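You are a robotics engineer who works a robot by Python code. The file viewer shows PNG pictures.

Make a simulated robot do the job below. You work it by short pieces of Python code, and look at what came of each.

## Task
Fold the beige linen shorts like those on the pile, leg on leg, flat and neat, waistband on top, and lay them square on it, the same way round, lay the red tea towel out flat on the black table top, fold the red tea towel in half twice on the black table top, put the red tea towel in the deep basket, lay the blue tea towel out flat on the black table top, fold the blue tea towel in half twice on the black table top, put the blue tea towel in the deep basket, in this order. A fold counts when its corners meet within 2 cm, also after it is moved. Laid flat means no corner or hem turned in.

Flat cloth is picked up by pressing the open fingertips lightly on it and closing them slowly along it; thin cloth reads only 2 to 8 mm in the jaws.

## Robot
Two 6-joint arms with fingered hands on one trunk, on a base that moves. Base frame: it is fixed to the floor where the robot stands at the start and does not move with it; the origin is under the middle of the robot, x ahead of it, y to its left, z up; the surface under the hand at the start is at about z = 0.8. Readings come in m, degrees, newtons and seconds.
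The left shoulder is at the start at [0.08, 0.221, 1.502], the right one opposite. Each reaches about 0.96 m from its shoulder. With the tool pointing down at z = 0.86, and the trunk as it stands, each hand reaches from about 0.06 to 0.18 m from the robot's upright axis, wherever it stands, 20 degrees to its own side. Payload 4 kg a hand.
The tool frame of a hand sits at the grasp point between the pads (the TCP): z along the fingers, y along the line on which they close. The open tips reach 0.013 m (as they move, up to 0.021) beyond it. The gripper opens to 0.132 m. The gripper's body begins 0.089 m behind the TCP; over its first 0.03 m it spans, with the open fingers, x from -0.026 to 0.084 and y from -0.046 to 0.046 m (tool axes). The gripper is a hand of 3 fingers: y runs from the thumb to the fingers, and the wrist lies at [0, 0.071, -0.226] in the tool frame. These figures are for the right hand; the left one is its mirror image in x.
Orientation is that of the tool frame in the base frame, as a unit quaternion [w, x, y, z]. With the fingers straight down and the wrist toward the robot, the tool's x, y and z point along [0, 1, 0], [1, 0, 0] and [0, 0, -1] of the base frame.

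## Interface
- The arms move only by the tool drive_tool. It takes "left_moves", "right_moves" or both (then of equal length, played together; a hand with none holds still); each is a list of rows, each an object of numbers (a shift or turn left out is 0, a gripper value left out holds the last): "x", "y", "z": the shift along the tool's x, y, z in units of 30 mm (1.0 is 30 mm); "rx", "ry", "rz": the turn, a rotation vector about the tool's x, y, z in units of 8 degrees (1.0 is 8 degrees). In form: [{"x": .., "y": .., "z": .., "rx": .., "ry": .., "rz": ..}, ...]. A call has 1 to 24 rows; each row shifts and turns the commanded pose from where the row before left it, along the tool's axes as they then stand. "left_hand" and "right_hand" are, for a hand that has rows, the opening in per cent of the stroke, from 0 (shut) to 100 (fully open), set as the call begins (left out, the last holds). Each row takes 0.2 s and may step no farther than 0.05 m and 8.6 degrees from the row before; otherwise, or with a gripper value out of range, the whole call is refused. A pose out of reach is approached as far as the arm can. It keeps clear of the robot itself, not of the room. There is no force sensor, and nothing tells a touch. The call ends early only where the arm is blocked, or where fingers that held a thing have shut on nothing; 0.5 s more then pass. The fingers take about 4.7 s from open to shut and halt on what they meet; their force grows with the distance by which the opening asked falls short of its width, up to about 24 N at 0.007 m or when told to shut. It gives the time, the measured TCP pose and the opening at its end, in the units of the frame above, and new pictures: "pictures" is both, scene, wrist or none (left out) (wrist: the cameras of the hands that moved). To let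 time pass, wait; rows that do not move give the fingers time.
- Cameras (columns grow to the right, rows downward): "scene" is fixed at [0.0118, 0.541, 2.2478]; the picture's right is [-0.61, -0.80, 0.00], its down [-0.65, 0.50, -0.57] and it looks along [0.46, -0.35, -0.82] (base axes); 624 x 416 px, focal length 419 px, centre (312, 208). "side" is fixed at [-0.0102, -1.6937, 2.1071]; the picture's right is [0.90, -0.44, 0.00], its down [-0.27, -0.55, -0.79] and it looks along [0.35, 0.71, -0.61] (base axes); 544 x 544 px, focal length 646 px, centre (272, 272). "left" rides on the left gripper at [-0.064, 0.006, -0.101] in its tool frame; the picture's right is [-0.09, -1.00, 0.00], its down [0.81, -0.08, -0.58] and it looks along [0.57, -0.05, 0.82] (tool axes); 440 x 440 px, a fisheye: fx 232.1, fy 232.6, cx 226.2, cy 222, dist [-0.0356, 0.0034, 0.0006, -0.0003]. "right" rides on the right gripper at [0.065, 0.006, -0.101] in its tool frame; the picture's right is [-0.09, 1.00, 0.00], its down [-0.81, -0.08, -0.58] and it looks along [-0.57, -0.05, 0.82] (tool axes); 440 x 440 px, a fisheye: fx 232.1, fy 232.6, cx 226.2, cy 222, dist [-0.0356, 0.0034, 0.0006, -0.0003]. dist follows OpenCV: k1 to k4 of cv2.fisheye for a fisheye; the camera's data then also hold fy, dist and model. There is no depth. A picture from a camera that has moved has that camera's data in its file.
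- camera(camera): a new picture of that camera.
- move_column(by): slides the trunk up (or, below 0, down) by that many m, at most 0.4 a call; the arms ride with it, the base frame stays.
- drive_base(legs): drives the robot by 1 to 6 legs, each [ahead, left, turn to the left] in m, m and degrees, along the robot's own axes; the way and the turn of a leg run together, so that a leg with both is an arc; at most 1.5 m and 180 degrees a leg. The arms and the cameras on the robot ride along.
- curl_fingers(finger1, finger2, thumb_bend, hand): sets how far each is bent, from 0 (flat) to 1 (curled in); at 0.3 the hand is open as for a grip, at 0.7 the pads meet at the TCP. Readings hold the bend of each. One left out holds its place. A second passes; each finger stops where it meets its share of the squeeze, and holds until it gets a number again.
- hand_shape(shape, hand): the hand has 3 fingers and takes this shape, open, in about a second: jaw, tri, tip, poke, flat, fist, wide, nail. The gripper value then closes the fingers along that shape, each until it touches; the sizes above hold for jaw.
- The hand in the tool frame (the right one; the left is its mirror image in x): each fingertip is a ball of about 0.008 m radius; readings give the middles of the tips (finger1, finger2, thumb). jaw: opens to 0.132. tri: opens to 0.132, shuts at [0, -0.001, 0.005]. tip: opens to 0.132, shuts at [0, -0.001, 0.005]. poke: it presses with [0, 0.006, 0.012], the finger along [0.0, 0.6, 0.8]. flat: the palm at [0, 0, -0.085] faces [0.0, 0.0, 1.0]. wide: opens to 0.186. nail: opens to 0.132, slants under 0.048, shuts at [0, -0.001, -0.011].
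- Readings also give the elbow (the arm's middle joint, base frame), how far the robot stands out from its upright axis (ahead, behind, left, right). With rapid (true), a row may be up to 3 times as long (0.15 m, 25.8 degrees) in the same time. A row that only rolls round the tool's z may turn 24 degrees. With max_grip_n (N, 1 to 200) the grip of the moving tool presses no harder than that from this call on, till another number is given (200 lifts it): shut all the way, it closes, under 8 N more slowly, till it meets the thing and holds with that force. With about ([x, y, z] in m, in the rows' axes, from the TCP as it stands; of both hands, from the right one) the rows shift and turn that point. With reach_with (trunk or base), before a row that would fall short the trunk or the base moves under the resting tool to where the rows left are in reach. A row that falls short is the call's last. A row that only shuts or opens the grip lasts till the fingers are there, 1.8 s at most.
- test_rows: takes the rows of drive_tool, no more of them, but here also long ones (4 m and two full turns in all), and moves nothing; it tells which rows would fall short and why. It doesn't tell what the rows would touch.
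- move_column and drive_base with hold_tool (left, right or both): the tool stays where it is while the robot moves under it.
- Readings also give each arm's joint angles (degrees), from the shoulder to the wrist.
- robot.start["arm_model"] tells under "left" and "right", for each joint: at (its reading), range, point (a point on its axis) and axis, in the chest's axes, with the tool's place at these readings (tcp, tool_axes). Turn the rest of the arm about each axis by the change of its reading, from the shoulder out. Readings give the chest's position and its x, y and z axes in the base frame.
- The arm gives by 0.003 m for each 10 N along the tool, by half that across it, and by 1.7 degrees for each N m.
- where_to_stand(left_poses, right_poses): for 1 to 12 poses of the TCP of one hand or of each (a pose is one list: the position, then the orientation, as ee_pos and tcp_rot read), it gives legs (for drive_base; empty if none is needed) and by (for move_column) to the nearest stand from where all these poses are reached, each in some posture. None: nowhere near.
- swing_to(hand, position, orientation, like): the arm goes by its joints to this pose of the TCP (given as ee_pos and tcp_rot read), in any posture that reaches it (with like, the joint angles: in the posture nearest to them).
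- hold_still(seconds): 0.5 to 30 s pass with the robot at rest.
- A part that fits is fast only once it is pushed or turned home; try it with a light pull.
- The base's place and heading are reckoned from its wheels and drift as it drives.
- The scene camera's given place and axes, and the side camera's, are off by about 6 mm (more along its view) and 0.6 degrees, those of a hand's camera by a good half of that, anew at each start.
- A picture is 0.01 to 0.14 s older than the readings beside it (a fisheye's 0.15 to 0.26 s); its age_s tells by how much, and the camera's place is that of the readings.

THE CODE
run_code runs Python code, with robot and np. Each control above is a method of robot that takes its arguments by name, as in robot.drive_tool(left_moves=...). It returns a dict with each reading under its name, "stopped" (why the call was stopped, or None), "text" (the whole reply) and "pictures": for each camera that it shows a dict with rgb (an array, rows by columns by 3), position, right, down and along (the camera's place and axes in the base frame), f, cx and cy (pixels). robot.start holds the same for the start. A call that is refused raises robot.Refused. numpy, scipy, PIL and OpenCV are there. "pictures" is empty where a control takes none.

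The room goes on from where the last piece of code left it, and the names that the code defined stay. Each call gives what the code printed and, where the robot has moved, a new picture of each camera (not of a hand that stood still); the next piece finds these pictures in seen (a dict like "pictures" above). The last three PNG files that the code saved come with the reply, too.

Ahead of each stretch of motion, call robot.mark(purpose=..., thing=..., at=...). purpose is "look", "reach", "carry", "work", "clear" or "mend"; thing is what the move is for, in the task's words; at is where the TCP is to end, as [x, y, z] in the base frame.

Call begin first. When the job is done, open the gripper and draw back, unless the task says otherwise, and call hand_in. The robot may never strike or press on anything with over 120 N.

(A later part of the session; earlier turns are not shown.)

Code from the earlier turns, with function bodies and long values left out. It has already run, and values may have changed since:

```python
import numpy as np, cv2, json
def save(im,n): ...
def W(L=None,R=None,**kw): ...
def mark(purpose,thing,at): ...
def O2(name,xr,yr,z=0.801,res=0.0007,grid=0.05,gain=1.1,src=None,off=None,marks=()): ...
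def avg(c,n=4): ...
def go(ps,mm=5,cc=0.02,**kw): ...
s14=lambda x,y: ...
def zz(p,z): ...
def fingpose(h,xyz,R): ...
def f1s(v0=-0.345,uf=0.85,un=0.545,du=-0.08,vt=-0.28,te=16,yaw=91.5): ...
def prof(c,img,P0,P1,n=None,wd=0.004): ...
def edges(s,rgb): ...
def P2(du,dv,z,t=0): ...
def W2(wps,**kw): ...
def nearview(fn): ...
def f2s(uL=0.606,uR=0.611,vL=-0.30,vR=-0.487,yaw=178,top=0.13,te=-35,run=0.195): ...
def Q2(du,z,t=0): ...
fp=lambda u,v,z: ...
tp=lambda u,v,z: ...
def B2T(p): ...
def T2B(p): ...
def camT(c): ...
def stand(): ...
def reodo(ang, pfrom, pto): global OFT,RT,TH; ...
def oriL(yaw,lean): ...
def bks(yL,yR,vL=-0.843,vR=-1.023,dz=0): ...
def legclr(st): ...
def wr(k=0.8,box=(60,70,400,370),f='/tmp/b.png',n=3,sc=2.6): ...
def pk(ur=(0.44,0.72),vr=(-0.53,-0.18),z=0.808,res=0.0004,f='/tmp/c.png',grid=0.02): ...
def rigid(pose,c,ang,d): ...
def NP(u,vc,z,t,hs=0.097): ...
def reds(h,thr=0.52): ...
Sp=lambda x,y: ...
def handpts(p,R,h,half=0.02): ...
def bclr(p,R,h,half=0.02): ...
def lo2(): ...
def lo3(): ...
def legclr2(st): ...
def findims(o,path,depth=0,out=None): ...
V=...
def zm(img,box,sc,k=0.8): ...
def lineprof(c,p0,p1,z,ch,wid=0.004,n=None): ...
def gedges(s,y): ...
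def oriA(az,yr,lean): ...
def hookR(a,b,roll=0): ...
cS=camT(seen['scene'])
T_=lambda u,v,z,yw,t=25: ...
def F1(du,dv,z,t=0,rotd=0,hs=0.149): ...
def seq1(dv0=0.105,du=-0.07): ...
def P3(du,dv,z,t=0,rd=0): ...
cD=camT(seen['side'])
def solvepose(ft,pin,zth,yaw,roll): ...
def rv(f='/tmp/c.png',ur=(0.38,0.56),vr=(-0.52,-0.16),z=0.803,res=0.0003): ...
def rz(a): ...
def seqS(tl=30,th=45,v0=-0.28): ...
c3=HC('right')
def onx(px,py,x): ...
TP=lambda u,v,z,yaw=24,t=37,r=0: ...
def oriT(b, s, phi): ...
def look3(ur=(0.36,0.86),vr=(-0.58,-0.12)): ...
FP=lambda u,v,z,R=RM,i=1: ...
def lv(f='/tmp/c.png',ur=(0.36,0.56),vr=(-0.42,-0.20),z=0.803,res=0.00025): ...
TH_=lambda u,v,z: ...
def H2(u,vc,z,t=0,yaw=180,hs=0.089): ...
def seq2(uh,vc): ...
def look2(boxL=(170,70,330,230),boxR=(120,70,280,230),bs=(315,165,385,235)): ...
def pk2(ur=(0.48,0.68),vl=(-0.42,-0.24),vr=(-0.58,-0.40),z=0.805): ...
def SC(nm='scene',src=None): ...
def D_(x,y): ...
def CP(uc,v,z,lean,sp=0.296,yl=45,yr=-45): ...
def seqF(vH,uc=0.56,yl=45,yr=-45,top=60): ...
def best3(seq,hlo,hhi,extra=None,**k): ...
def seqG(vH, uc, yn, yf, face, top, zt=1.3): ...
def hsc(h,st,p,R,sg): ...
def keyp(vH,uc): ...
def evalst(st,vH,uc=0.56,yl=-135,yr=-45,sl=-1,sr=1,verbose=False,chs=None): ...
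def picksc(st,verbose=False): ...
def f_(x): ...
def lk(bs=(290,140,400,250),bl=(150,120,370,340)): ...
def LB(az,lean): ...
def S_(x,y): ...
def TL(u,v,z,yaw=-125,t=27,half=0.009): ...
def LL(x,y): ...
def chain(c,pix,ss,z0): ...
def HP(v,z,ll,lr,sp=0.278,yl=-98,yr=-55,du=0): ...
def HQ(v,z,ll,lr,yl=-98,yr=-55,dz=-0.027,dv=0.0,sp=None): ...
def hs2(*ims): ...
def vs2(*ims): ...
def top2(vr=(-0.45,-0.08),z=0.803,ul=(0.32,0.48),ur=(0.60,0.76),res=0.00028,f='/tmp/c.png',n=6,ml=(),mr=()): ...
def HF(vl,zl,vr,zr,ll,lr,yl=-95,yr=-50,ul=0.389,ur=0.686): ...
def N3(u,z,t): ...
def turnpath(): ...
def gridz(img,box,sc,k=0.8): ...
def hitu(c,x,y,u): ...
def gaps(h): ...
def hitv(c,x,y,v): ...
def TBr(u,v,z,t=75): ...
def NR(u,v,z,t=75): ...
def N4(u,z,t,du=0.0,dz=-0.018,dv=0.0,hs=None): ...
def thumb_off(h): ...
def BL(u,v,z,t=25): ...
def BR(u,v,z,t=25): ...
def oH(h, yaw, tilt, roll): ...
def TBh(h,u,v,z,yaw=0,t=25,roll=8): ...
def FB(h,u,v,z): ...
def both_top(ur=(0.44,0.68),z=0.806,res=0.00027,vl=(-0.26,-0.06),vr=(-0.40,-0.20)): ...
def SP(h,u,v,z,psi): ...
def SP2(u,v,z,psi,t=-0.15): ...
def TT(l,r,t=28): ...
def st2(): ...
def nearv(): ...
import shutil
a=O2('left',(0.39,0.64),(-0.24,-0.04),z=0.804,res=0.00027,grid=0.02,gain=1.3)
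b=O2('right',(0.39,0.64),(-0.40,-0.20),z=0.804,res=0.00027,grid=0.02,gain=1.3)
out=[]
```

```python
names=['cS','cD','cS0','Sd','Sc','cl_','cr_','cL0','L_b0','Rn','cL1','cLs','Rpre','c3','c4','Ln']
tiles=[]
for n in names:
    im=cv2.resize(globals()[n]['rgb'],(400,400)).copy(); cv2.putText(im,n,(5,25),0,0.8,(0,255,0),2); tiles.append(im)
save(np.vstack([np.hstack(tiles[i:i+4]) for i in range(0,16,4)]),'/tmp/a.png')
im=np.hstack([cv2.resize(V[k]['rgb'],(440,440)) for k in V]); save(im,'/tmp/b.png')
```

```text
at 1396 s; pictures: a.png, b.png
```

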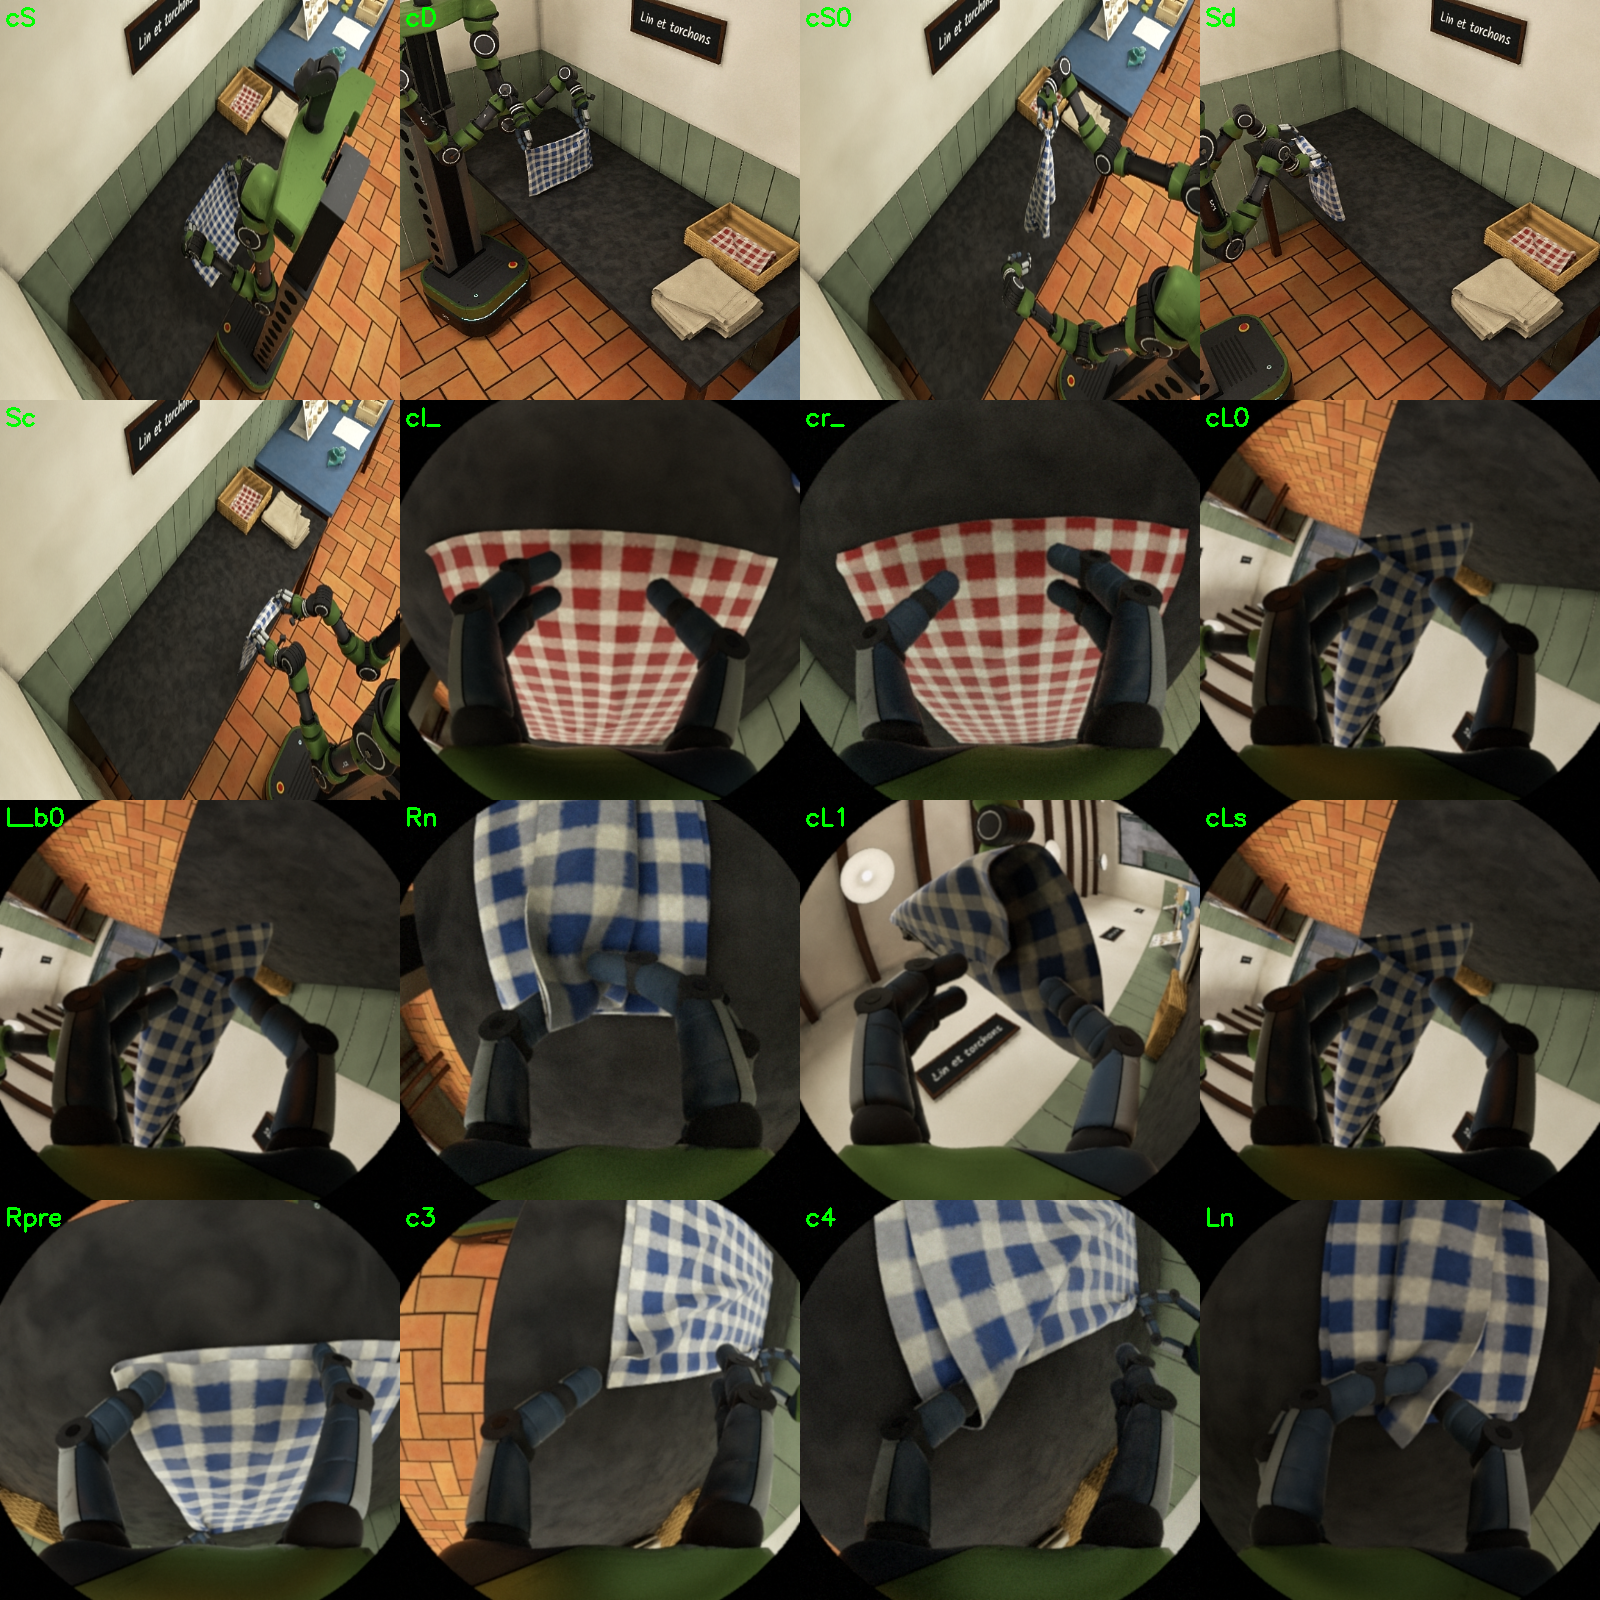

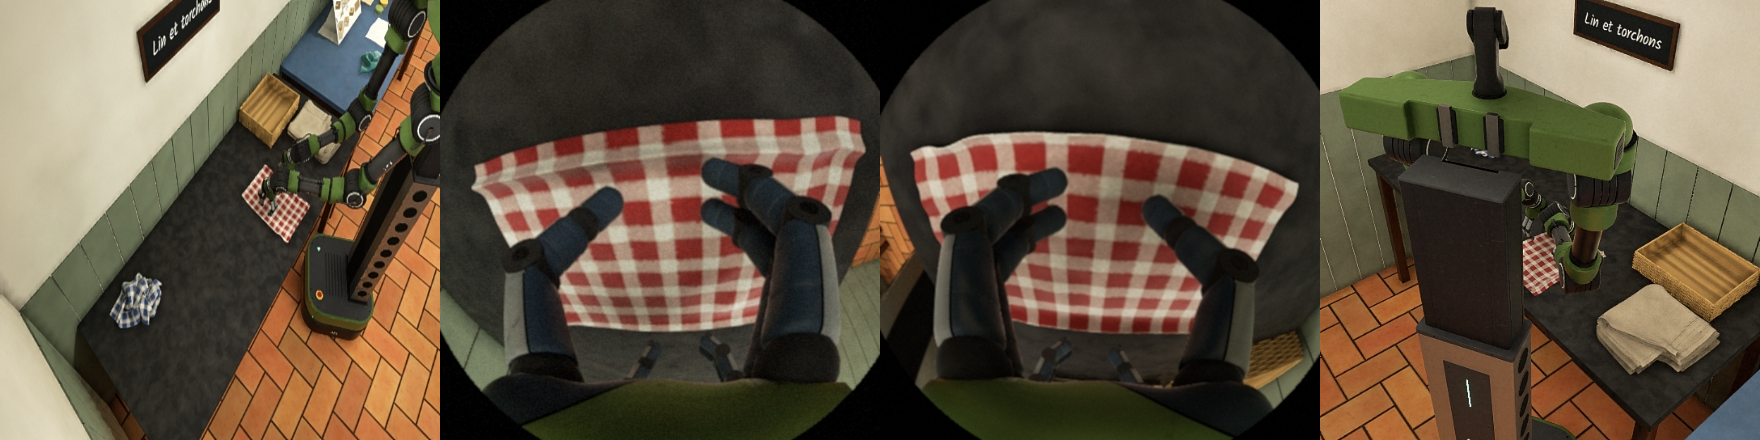

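```python
a=cv2.resize(cD['rgb'][160:280,160:280],None,fx=7,fy=7,interpolation=cv2.INTER_LANCZOS4)
b=cv2.resize(cS['rgb'][165:305,270:410],None,fx=6,fy=6,interpolation=cv2.INTER_LANCZOS4)
save(np.hstack([a,b]),'/tmp/a.png')
save(cv2.resize(c3['rgb'][0:240,200:440],None,fx=4,fy=4,interpolation=cv2.INTER_LANCZOS4),'/tmp/b.png')
```

```text
at 1396 s; pictures: a.png, b.png
```

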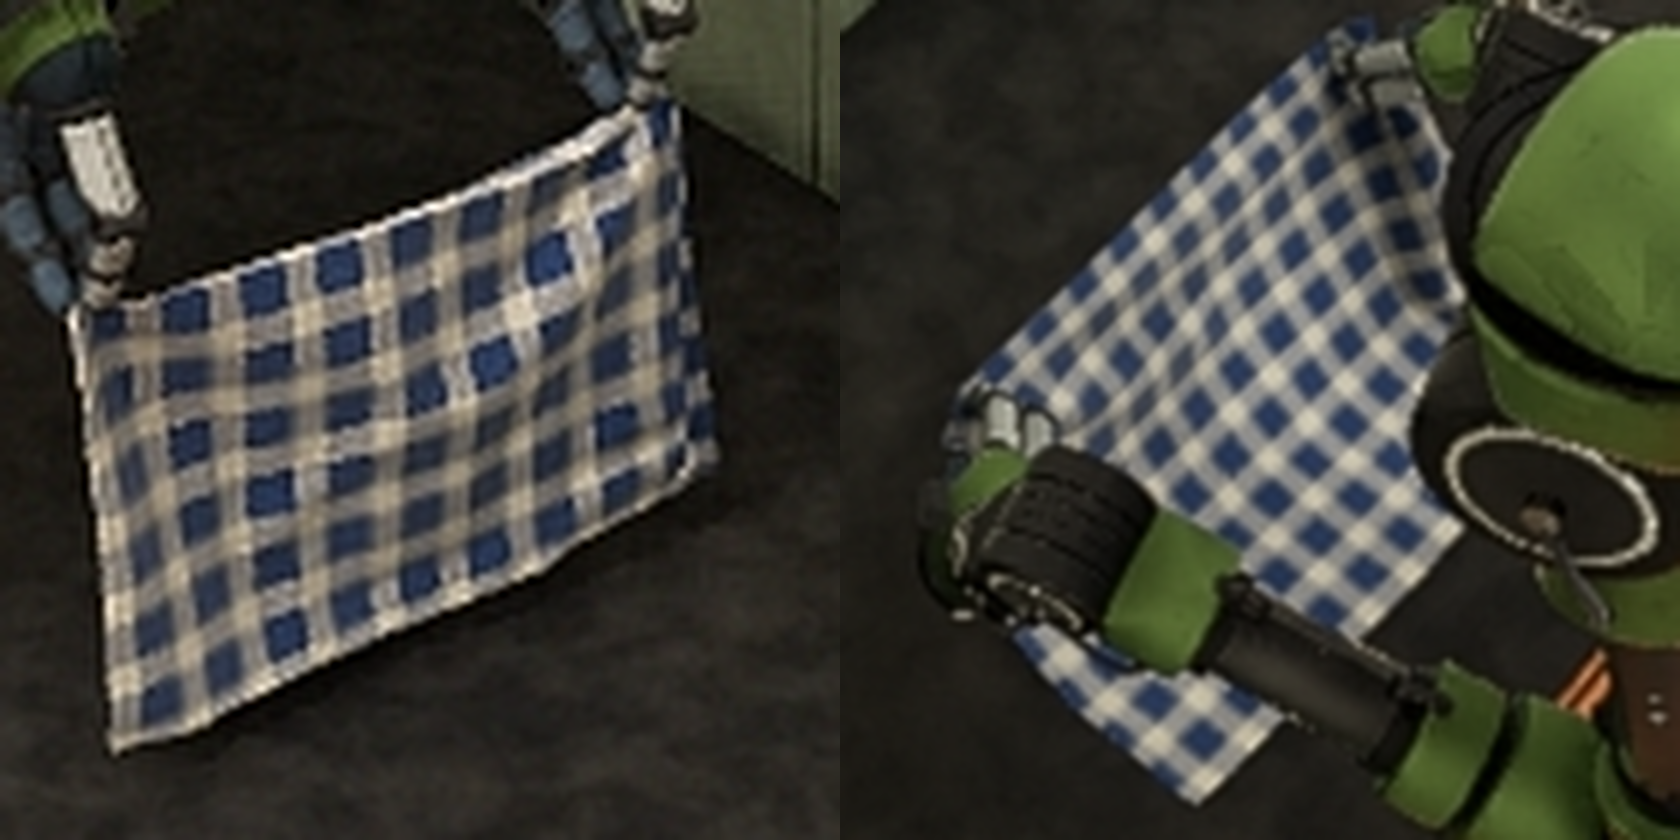

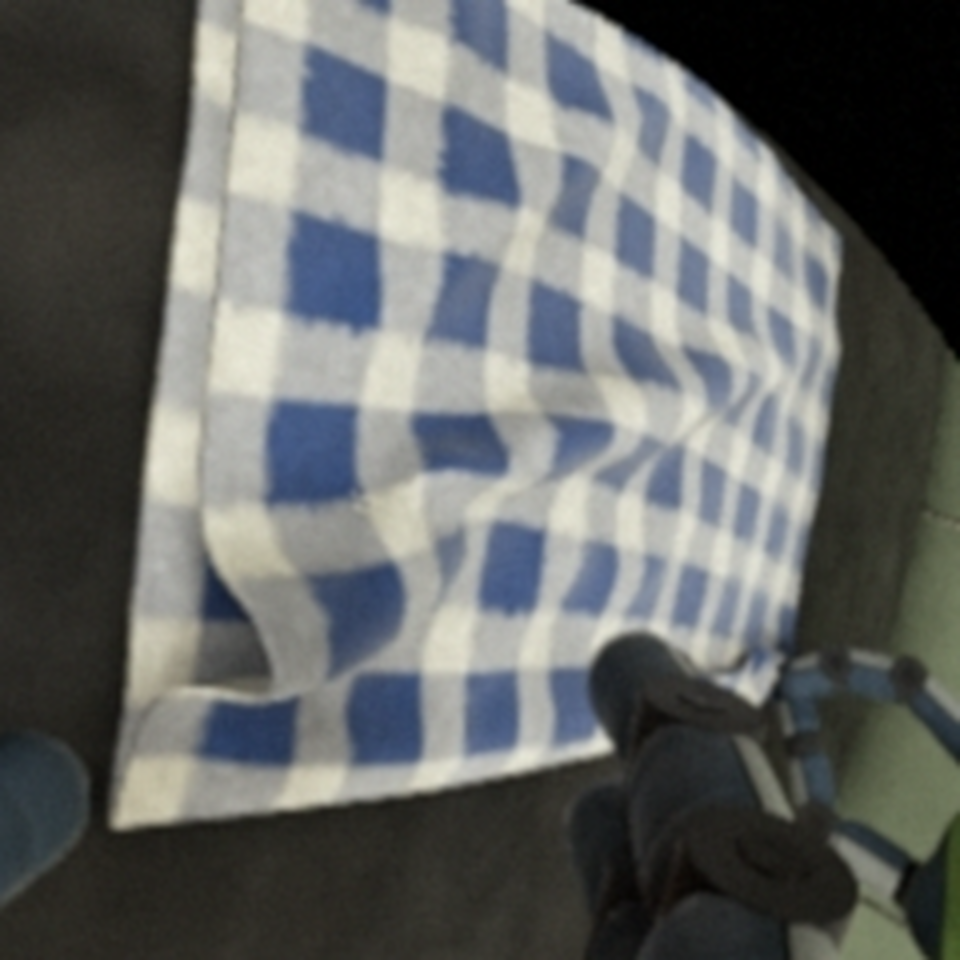

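```python
mark('work','blue tea towel',TT((0.4245,-0.121,0.808),(0.435,-0.291,0.809))[1][0])
go(W2([TT((0.4208,-0.133,0.817),(0.4315,-0.307,0.817))],v=0.012),cc=0.0)
go(W2([TT((0.4208,-0.133,0.8080),(0.4315,-0.307,0.8090))],v=0.004),cc=0.0); st2()
go(W2([TT((0.4245,-0.118,0.8080),(0.4355,-0.292,0.8090))],v=0.0025),cc=0.0); st2()
for c in ('left','right'): avg(c,4)
def wide():
    a=O2('left',(0.39,0.64),(-0.24,-0.04),z=0.804,res=0.00027,grid=0.02,gain=1.3); b=O2('right',(0.39,0.64),(-0.40,-0.20),z=0.804,res=0.00027,grid=0.02,gain=1.3); save(hs2(a,b),'/tmp/a.png')
wide(); nearv()
```

```text
rows 5 margin (33.6, 'left', 0, [-18.0, -28.0, 100.0, 10.0, -81.0, 12.0]) clear (0.106, 4) jump 3 minj4 94
rows 4 margin (35.9, 'right', 0, [-34.0, -22.0, 94.0, 12.0, -79.0, 26.0]) clear (0.106, 0) jump 1 minj4 92
left thumb [0.4215, -0.1322, 0.8115] cmd-meas [0.6, -0.3, -1.4] w 0.1109
right thumb [0.4314, -0.306, 0.811] cmd-meas [0.8, -1.2, -0.9] w 0.1126
rows 8 margin (36.5, 'left', 7, [-22.0, -26.0, 95.0, 10.0, -78.0, 15.0]) clear (0.106, 0) jump 1 minj4 91
left thumb [0.4227, -0.1189, 0.81] cmd-meas [0.6, 0.8, -1.7] w 0.1112
right thumb [0.4353, -0.291, 0.8105] cmd-meas [0.8, -1.4, -0.3] w 0.1106
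at 1401 s; pictures: scene, right, left, side, a.png, c.png
```

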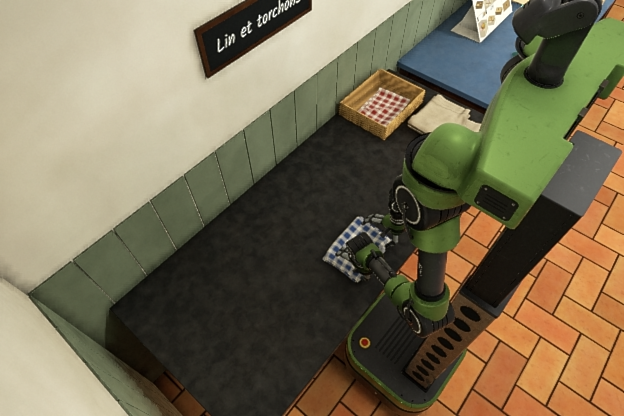

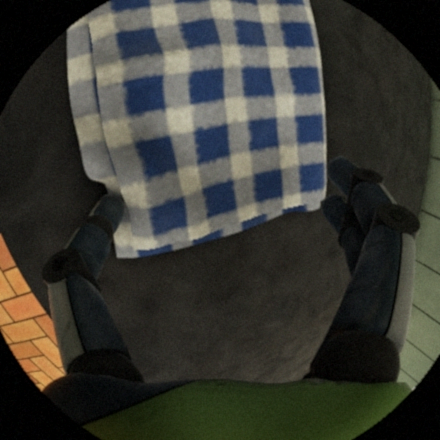

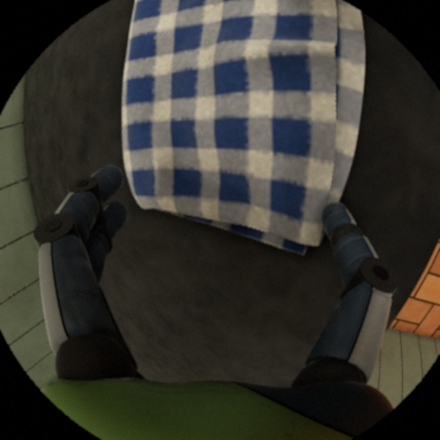

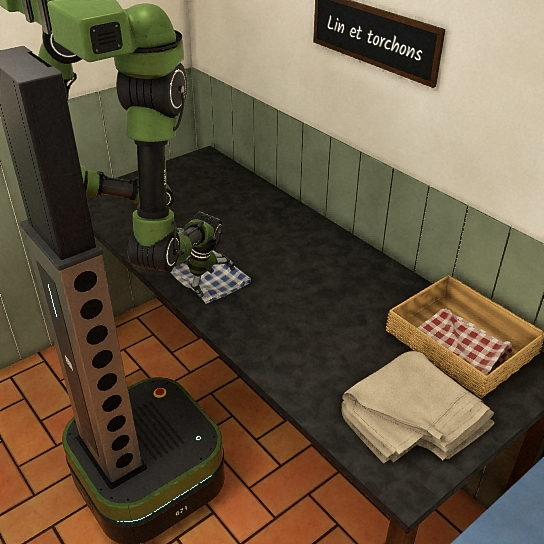

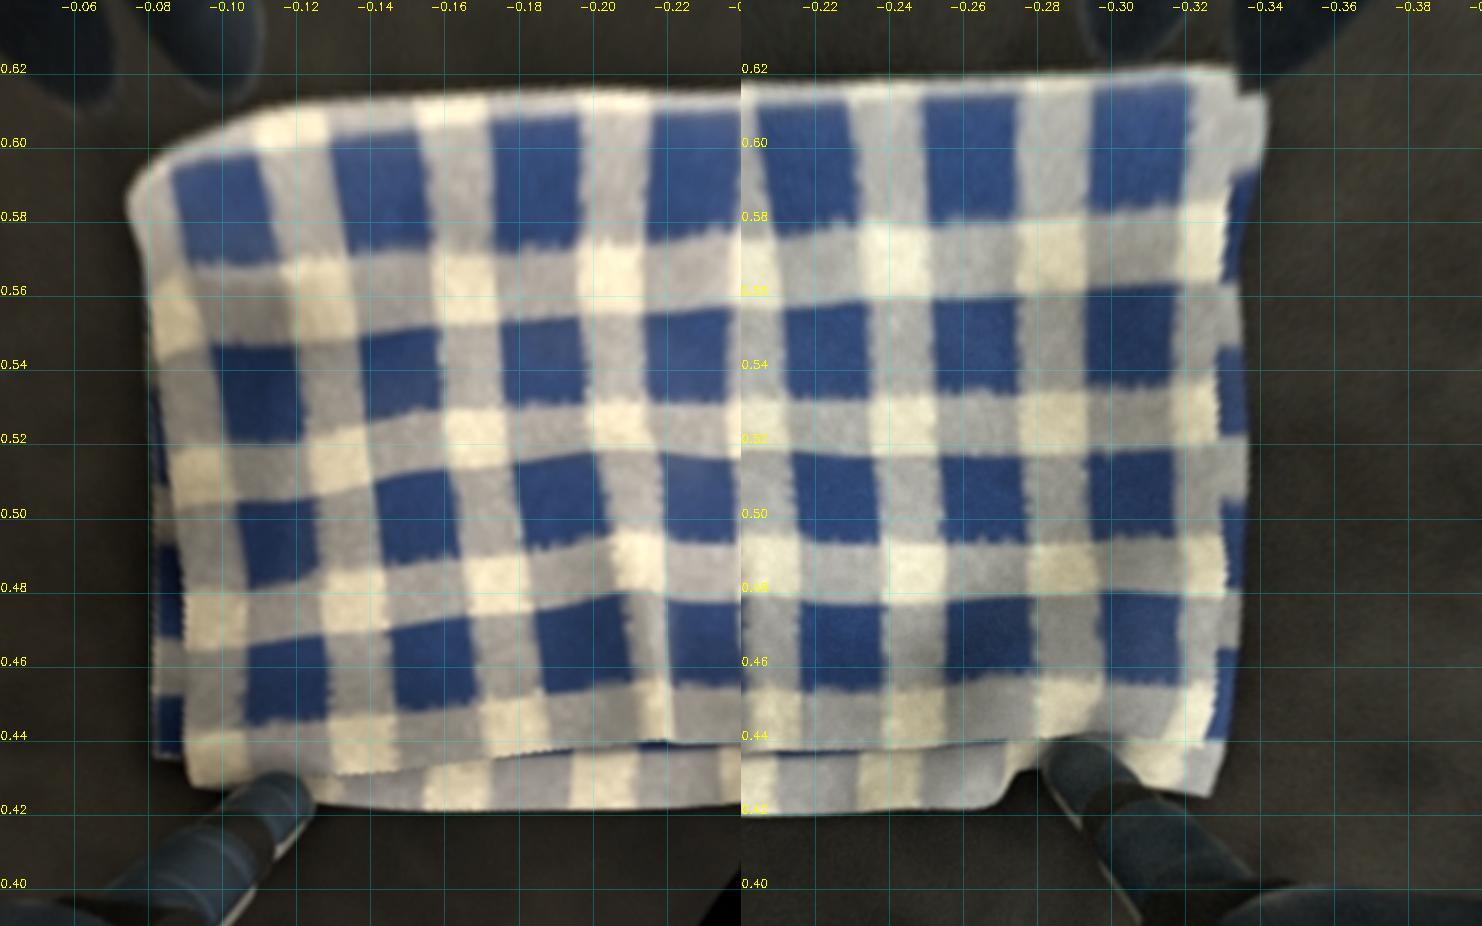

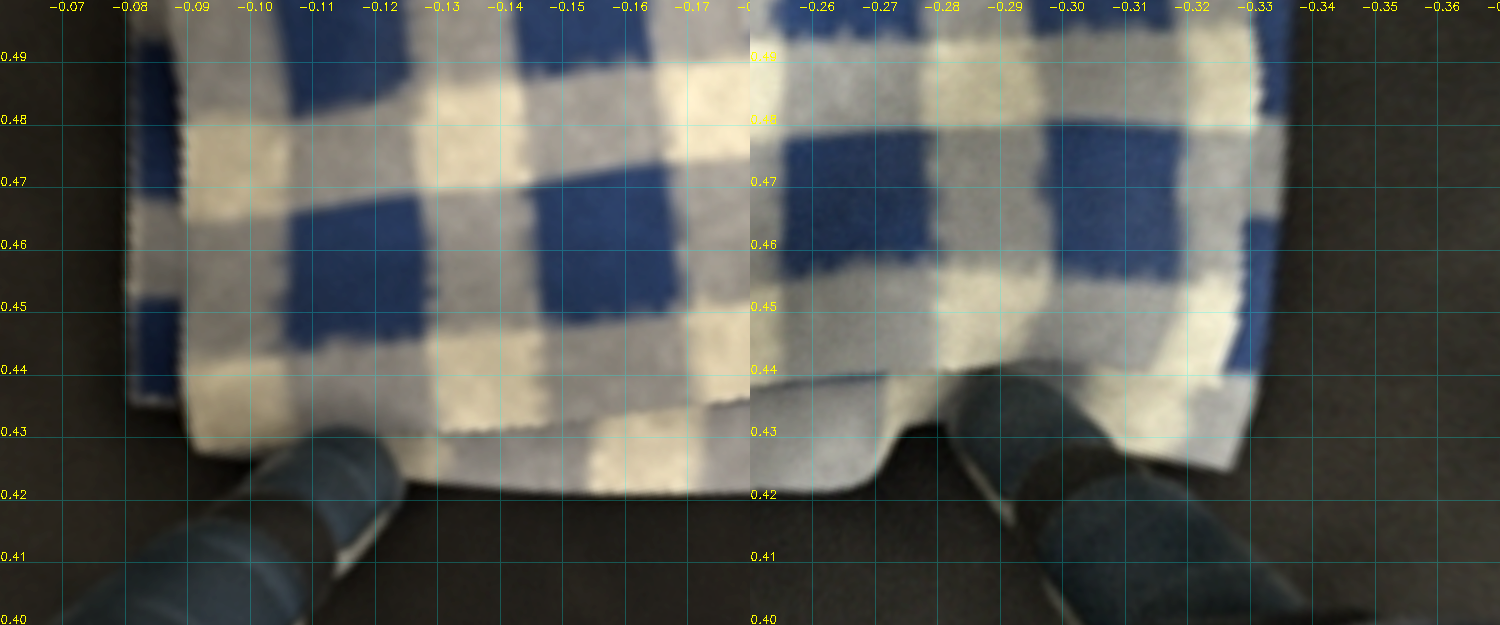

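```python
mark('reach','blue tea towel',TT((0.47,-0.115,0.83),(0.475,-0.31,0.83))[1][0])
go(W2([TT((0.4245,-0.118,0.815),(0.4355,-0.292,0.816)),TT((0.440,-0.112,0.828),(0.450,-0.305,0.829)),TT((0.476,-0.108,0.826),(0.482,-0.312,0.826))],v=0.008),cc=0.0); st2()
for c in ('left','right'): avg(c,4)
wide(); nearv()
```

```text
rows 10 margin (30.3, 'left', 9, [-15.0, -20.0, 95.0, 9.0, -85.0, 9.0]) clear (0.106, 0) jump 2 minj4 92
left thumb [0.475, -0.1074, 0.8262] cmd-meas [0.1, -0.5, -0.4] w 0.1112
right thumb [0.4825, -0.3107, 0.8266] cmd-meas [0.3, -1.5, 0.3] w 0.1133
at 1403 s; pictures: scene, right, left, side, a.png, c.png
```

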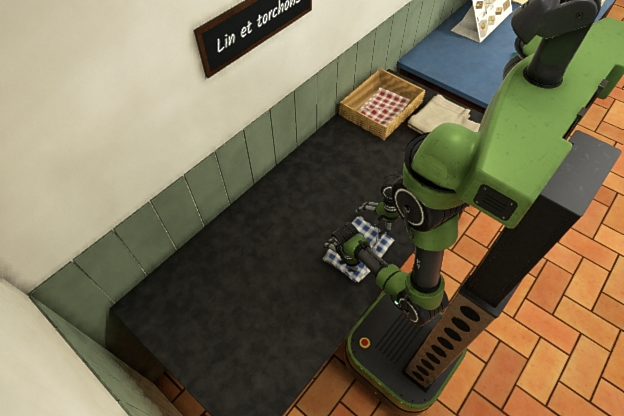

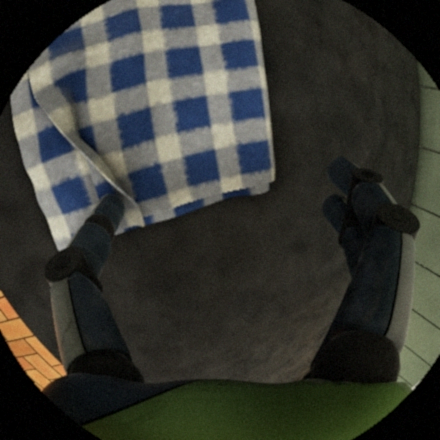

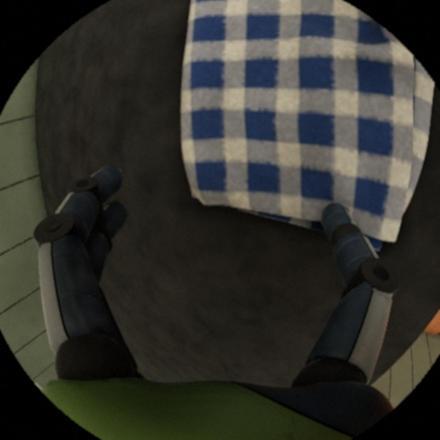

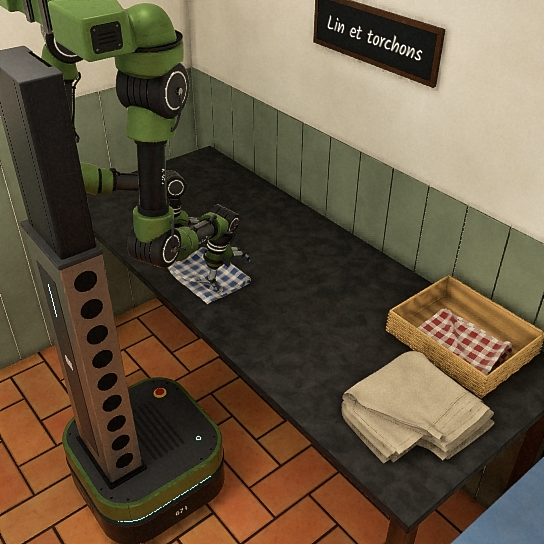

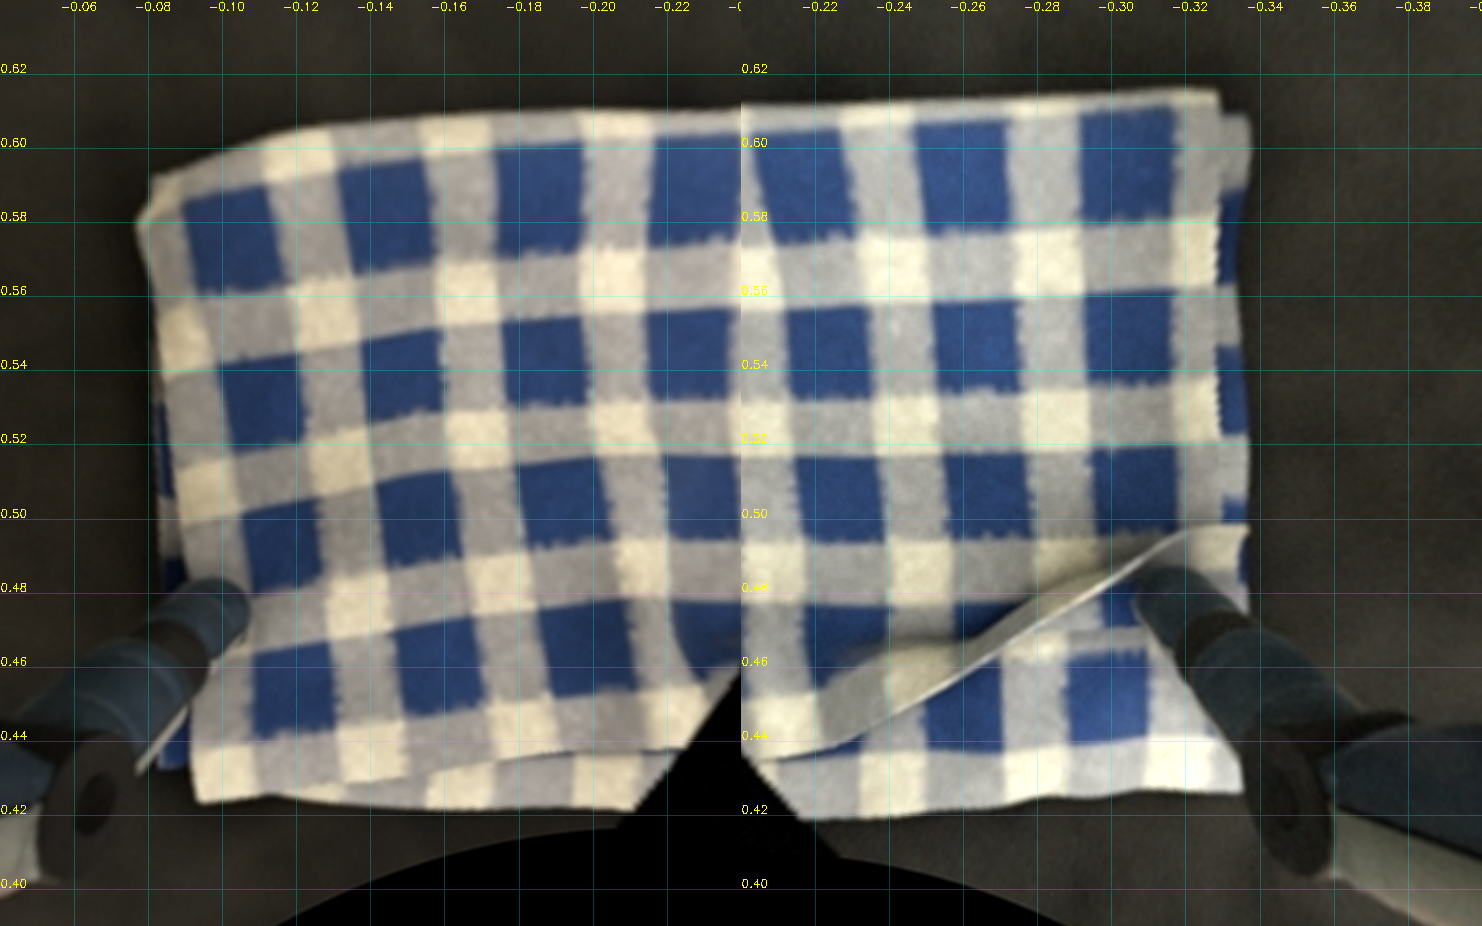

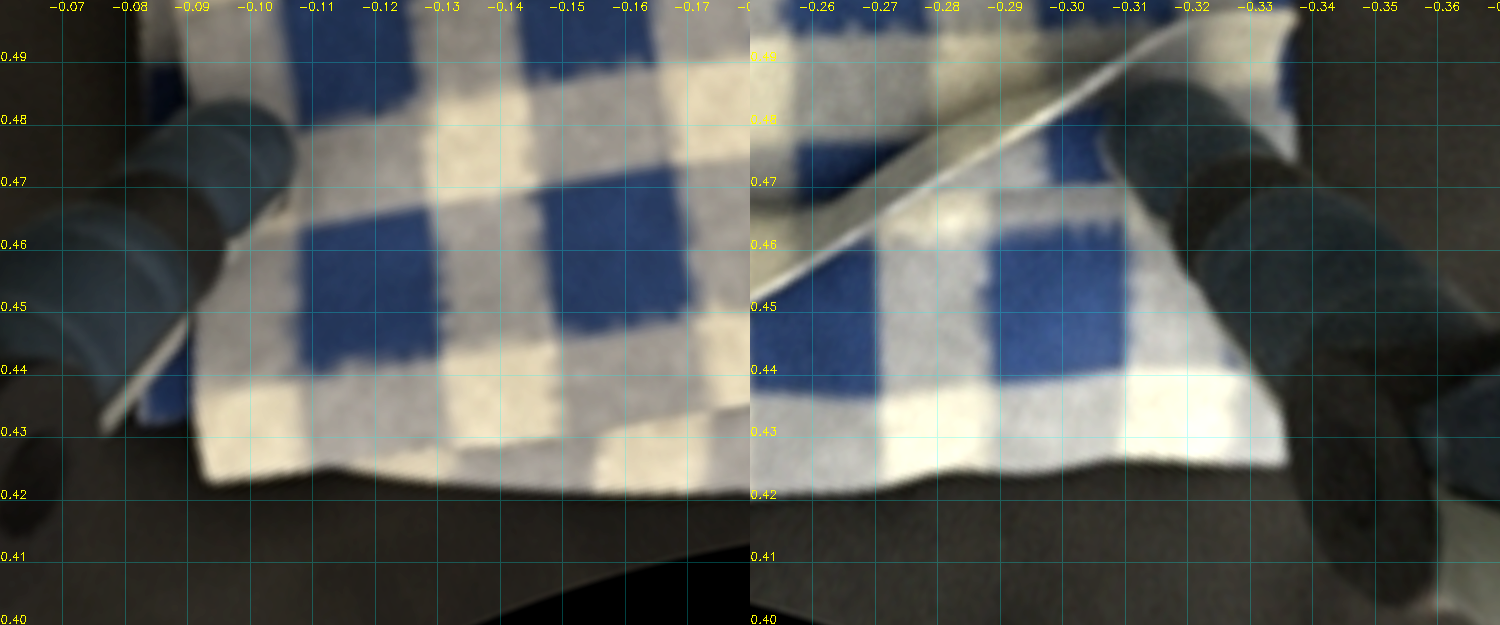

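```python
mark('mend','blue tea towel',TBh('right',0.415,-0.315,0.828,0,28,8)[0])
go(W(R=[TBh('right',0.455,-0.313,0.823,0,28,8),TBh('right',0.43,-0.316,0.821,0,28,8),TBh('right',0.412,-0.320,0.826,0,28,8)],v=0.008),cc=0.0); st2()
for c in ('left','right'): avg(c,4)
wide(); nearv()
```

```text
rows 11 margin (31.6, 'right', 0, [-27.0, -17.0, 92.0, 11.0, -83.0, 20.0]) clear (0.136, 0) jump 1 minj4 92
left thumb [0.4749, -0.1075, 0.8264] cmd-meas [0.2, -0.4, -0.6] w 0.1112
right thumb [0.4125, -0.3188, 0.827] cmd-meas [0.3, -1.2, -0.1] w 0.1133
at 1406 s; pictures: scene, right, side, a.png, c.png
```

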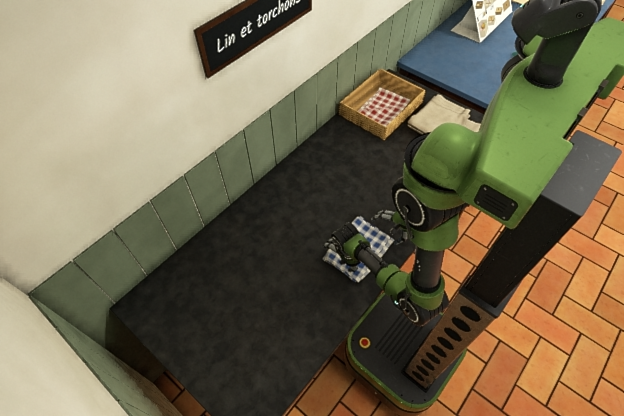

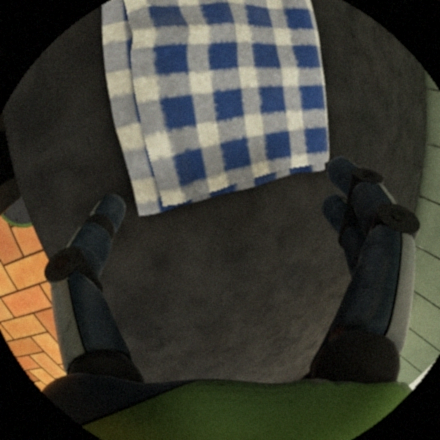

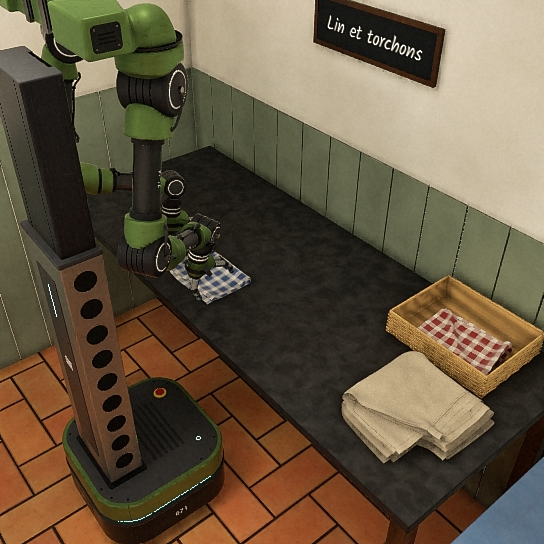

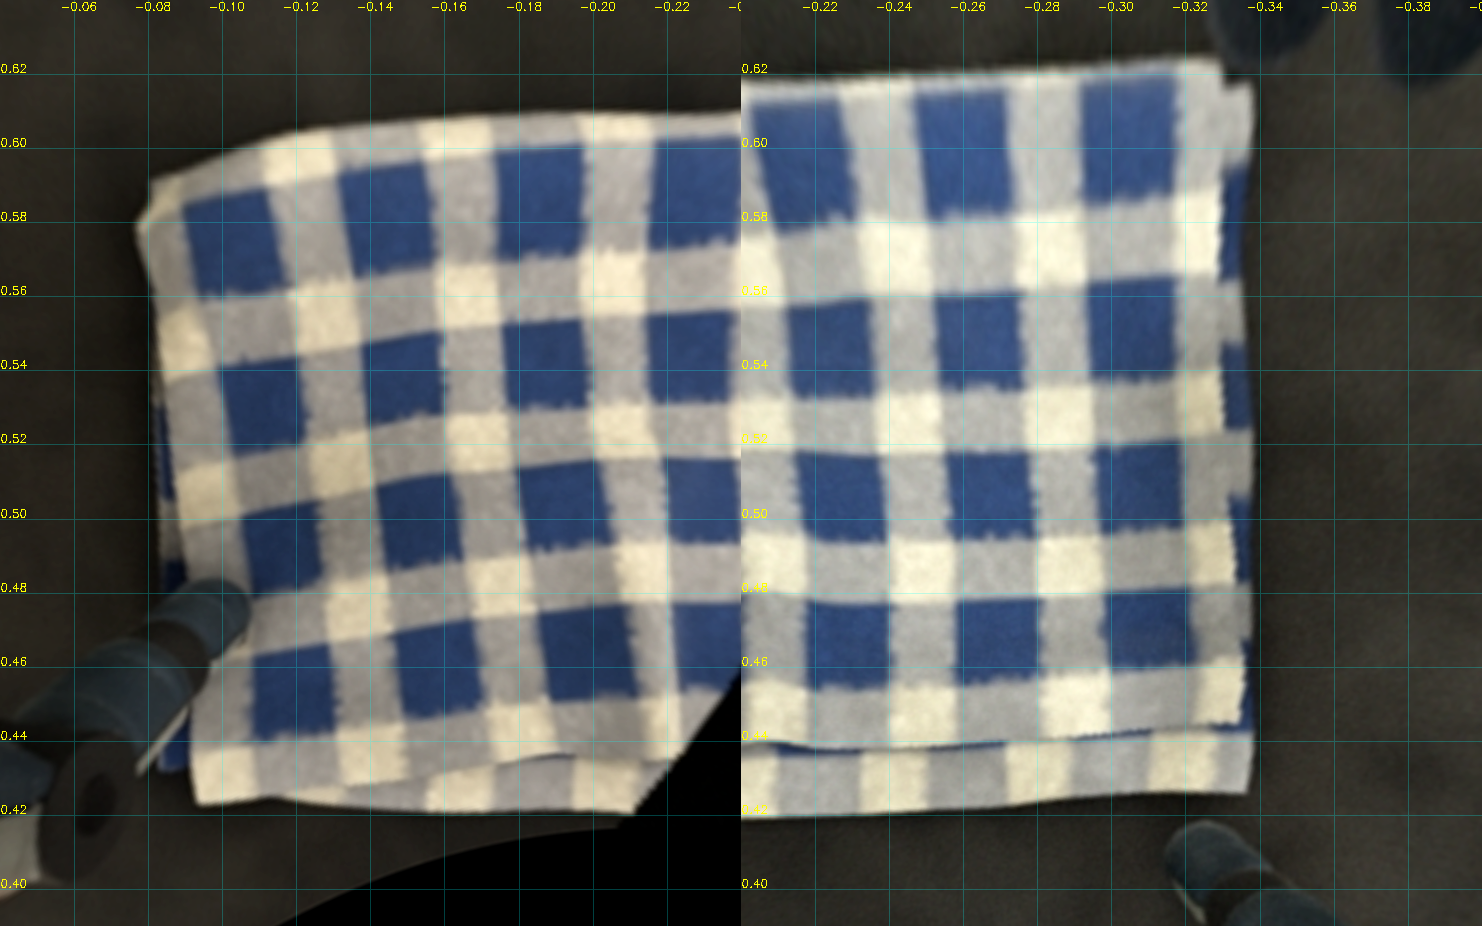

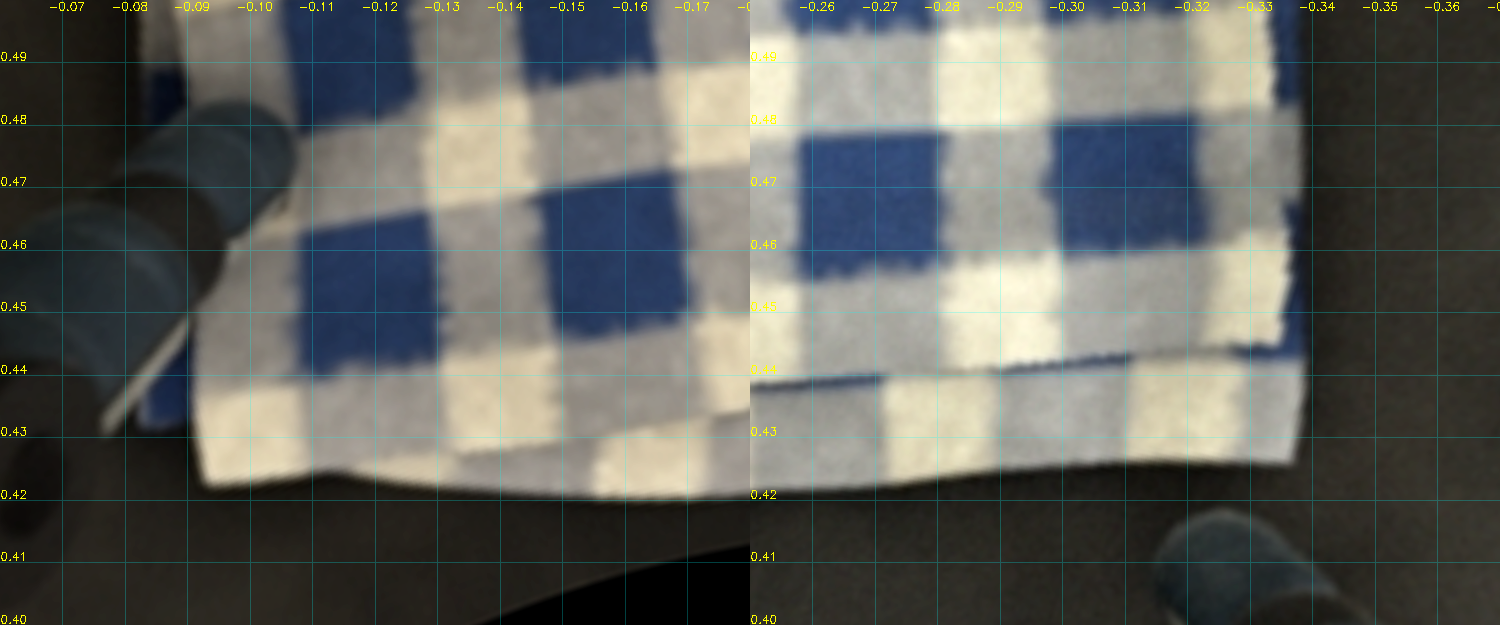

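```python
def TR(u,v,z,t=28): return TBh('right',u,v,z,0,t,8)
def TL(u,v,z,t=28): return TBh('left',u,v,z,0,t,8)
mark('mend','blue tea towel',TR(0.478,-0.318,0.8145)[0])
go(W(R=[TR(0.43,-0.319,0.838),TR(0.475,-0.318,0.836),TR(0.488,-0.318,0.824)],v=0.014),cc=0.0)
go(W(R=[TR(0.488,-0.318,0.8140)],v=0.004),cc=0.0); st2()
go(W(R=[TR(0.479,-0.318,0.8140)],v=0.003),cc=0.0); st2()
avg('right',4)
def rv(f='/tmp/c.png',ur=(0.39,0.64),vr=(-0.38,-0.20)): save(O2('right',ur,vr,z=0.804,res=0.00025,grid=0.01,gain=1.3),f)
rv()
```

```text
rows 8 margin (29.9, 'right', 5, [-26.0, -17.0, 94.0, 11.0, -85.0, 19.0]) clear (0.142, 4) jump 2 minj4 91
rows 5 margin (31.5, 'right', 0, [-25.0, -16.0, 91.0, 11.0, -84.0, 18.0]) clear (0.142, 0) jump 1 minj4 89
left thumb [0.4751, -0.1074, 0.8263] cmd-meas [-0.0, -0.4, -0.5] w 0.1112
right thumb [0.4882, -0.3158, 0.8136] cmd-meas [0.6, -1.6, -0.0] w 0.1133
rows 5 margin (33.0, 'right', 0, [-25.0, -15.0, 89.0, 11.0, -82.0, 18.0]) clear (0.142, 1) jump 0 minj4 89
left thumb [0.4751, -0.1074, 0.8263] cmd-meas [-0.0, -0.4, -0.5] w 0.1112
right thumb [0.4793, -0.3172, 0.8151] cmd-meas [0.3, -0.9, -0.0] w 0.1104
at 1411 s; pictures: scene, right, side, c.png
```

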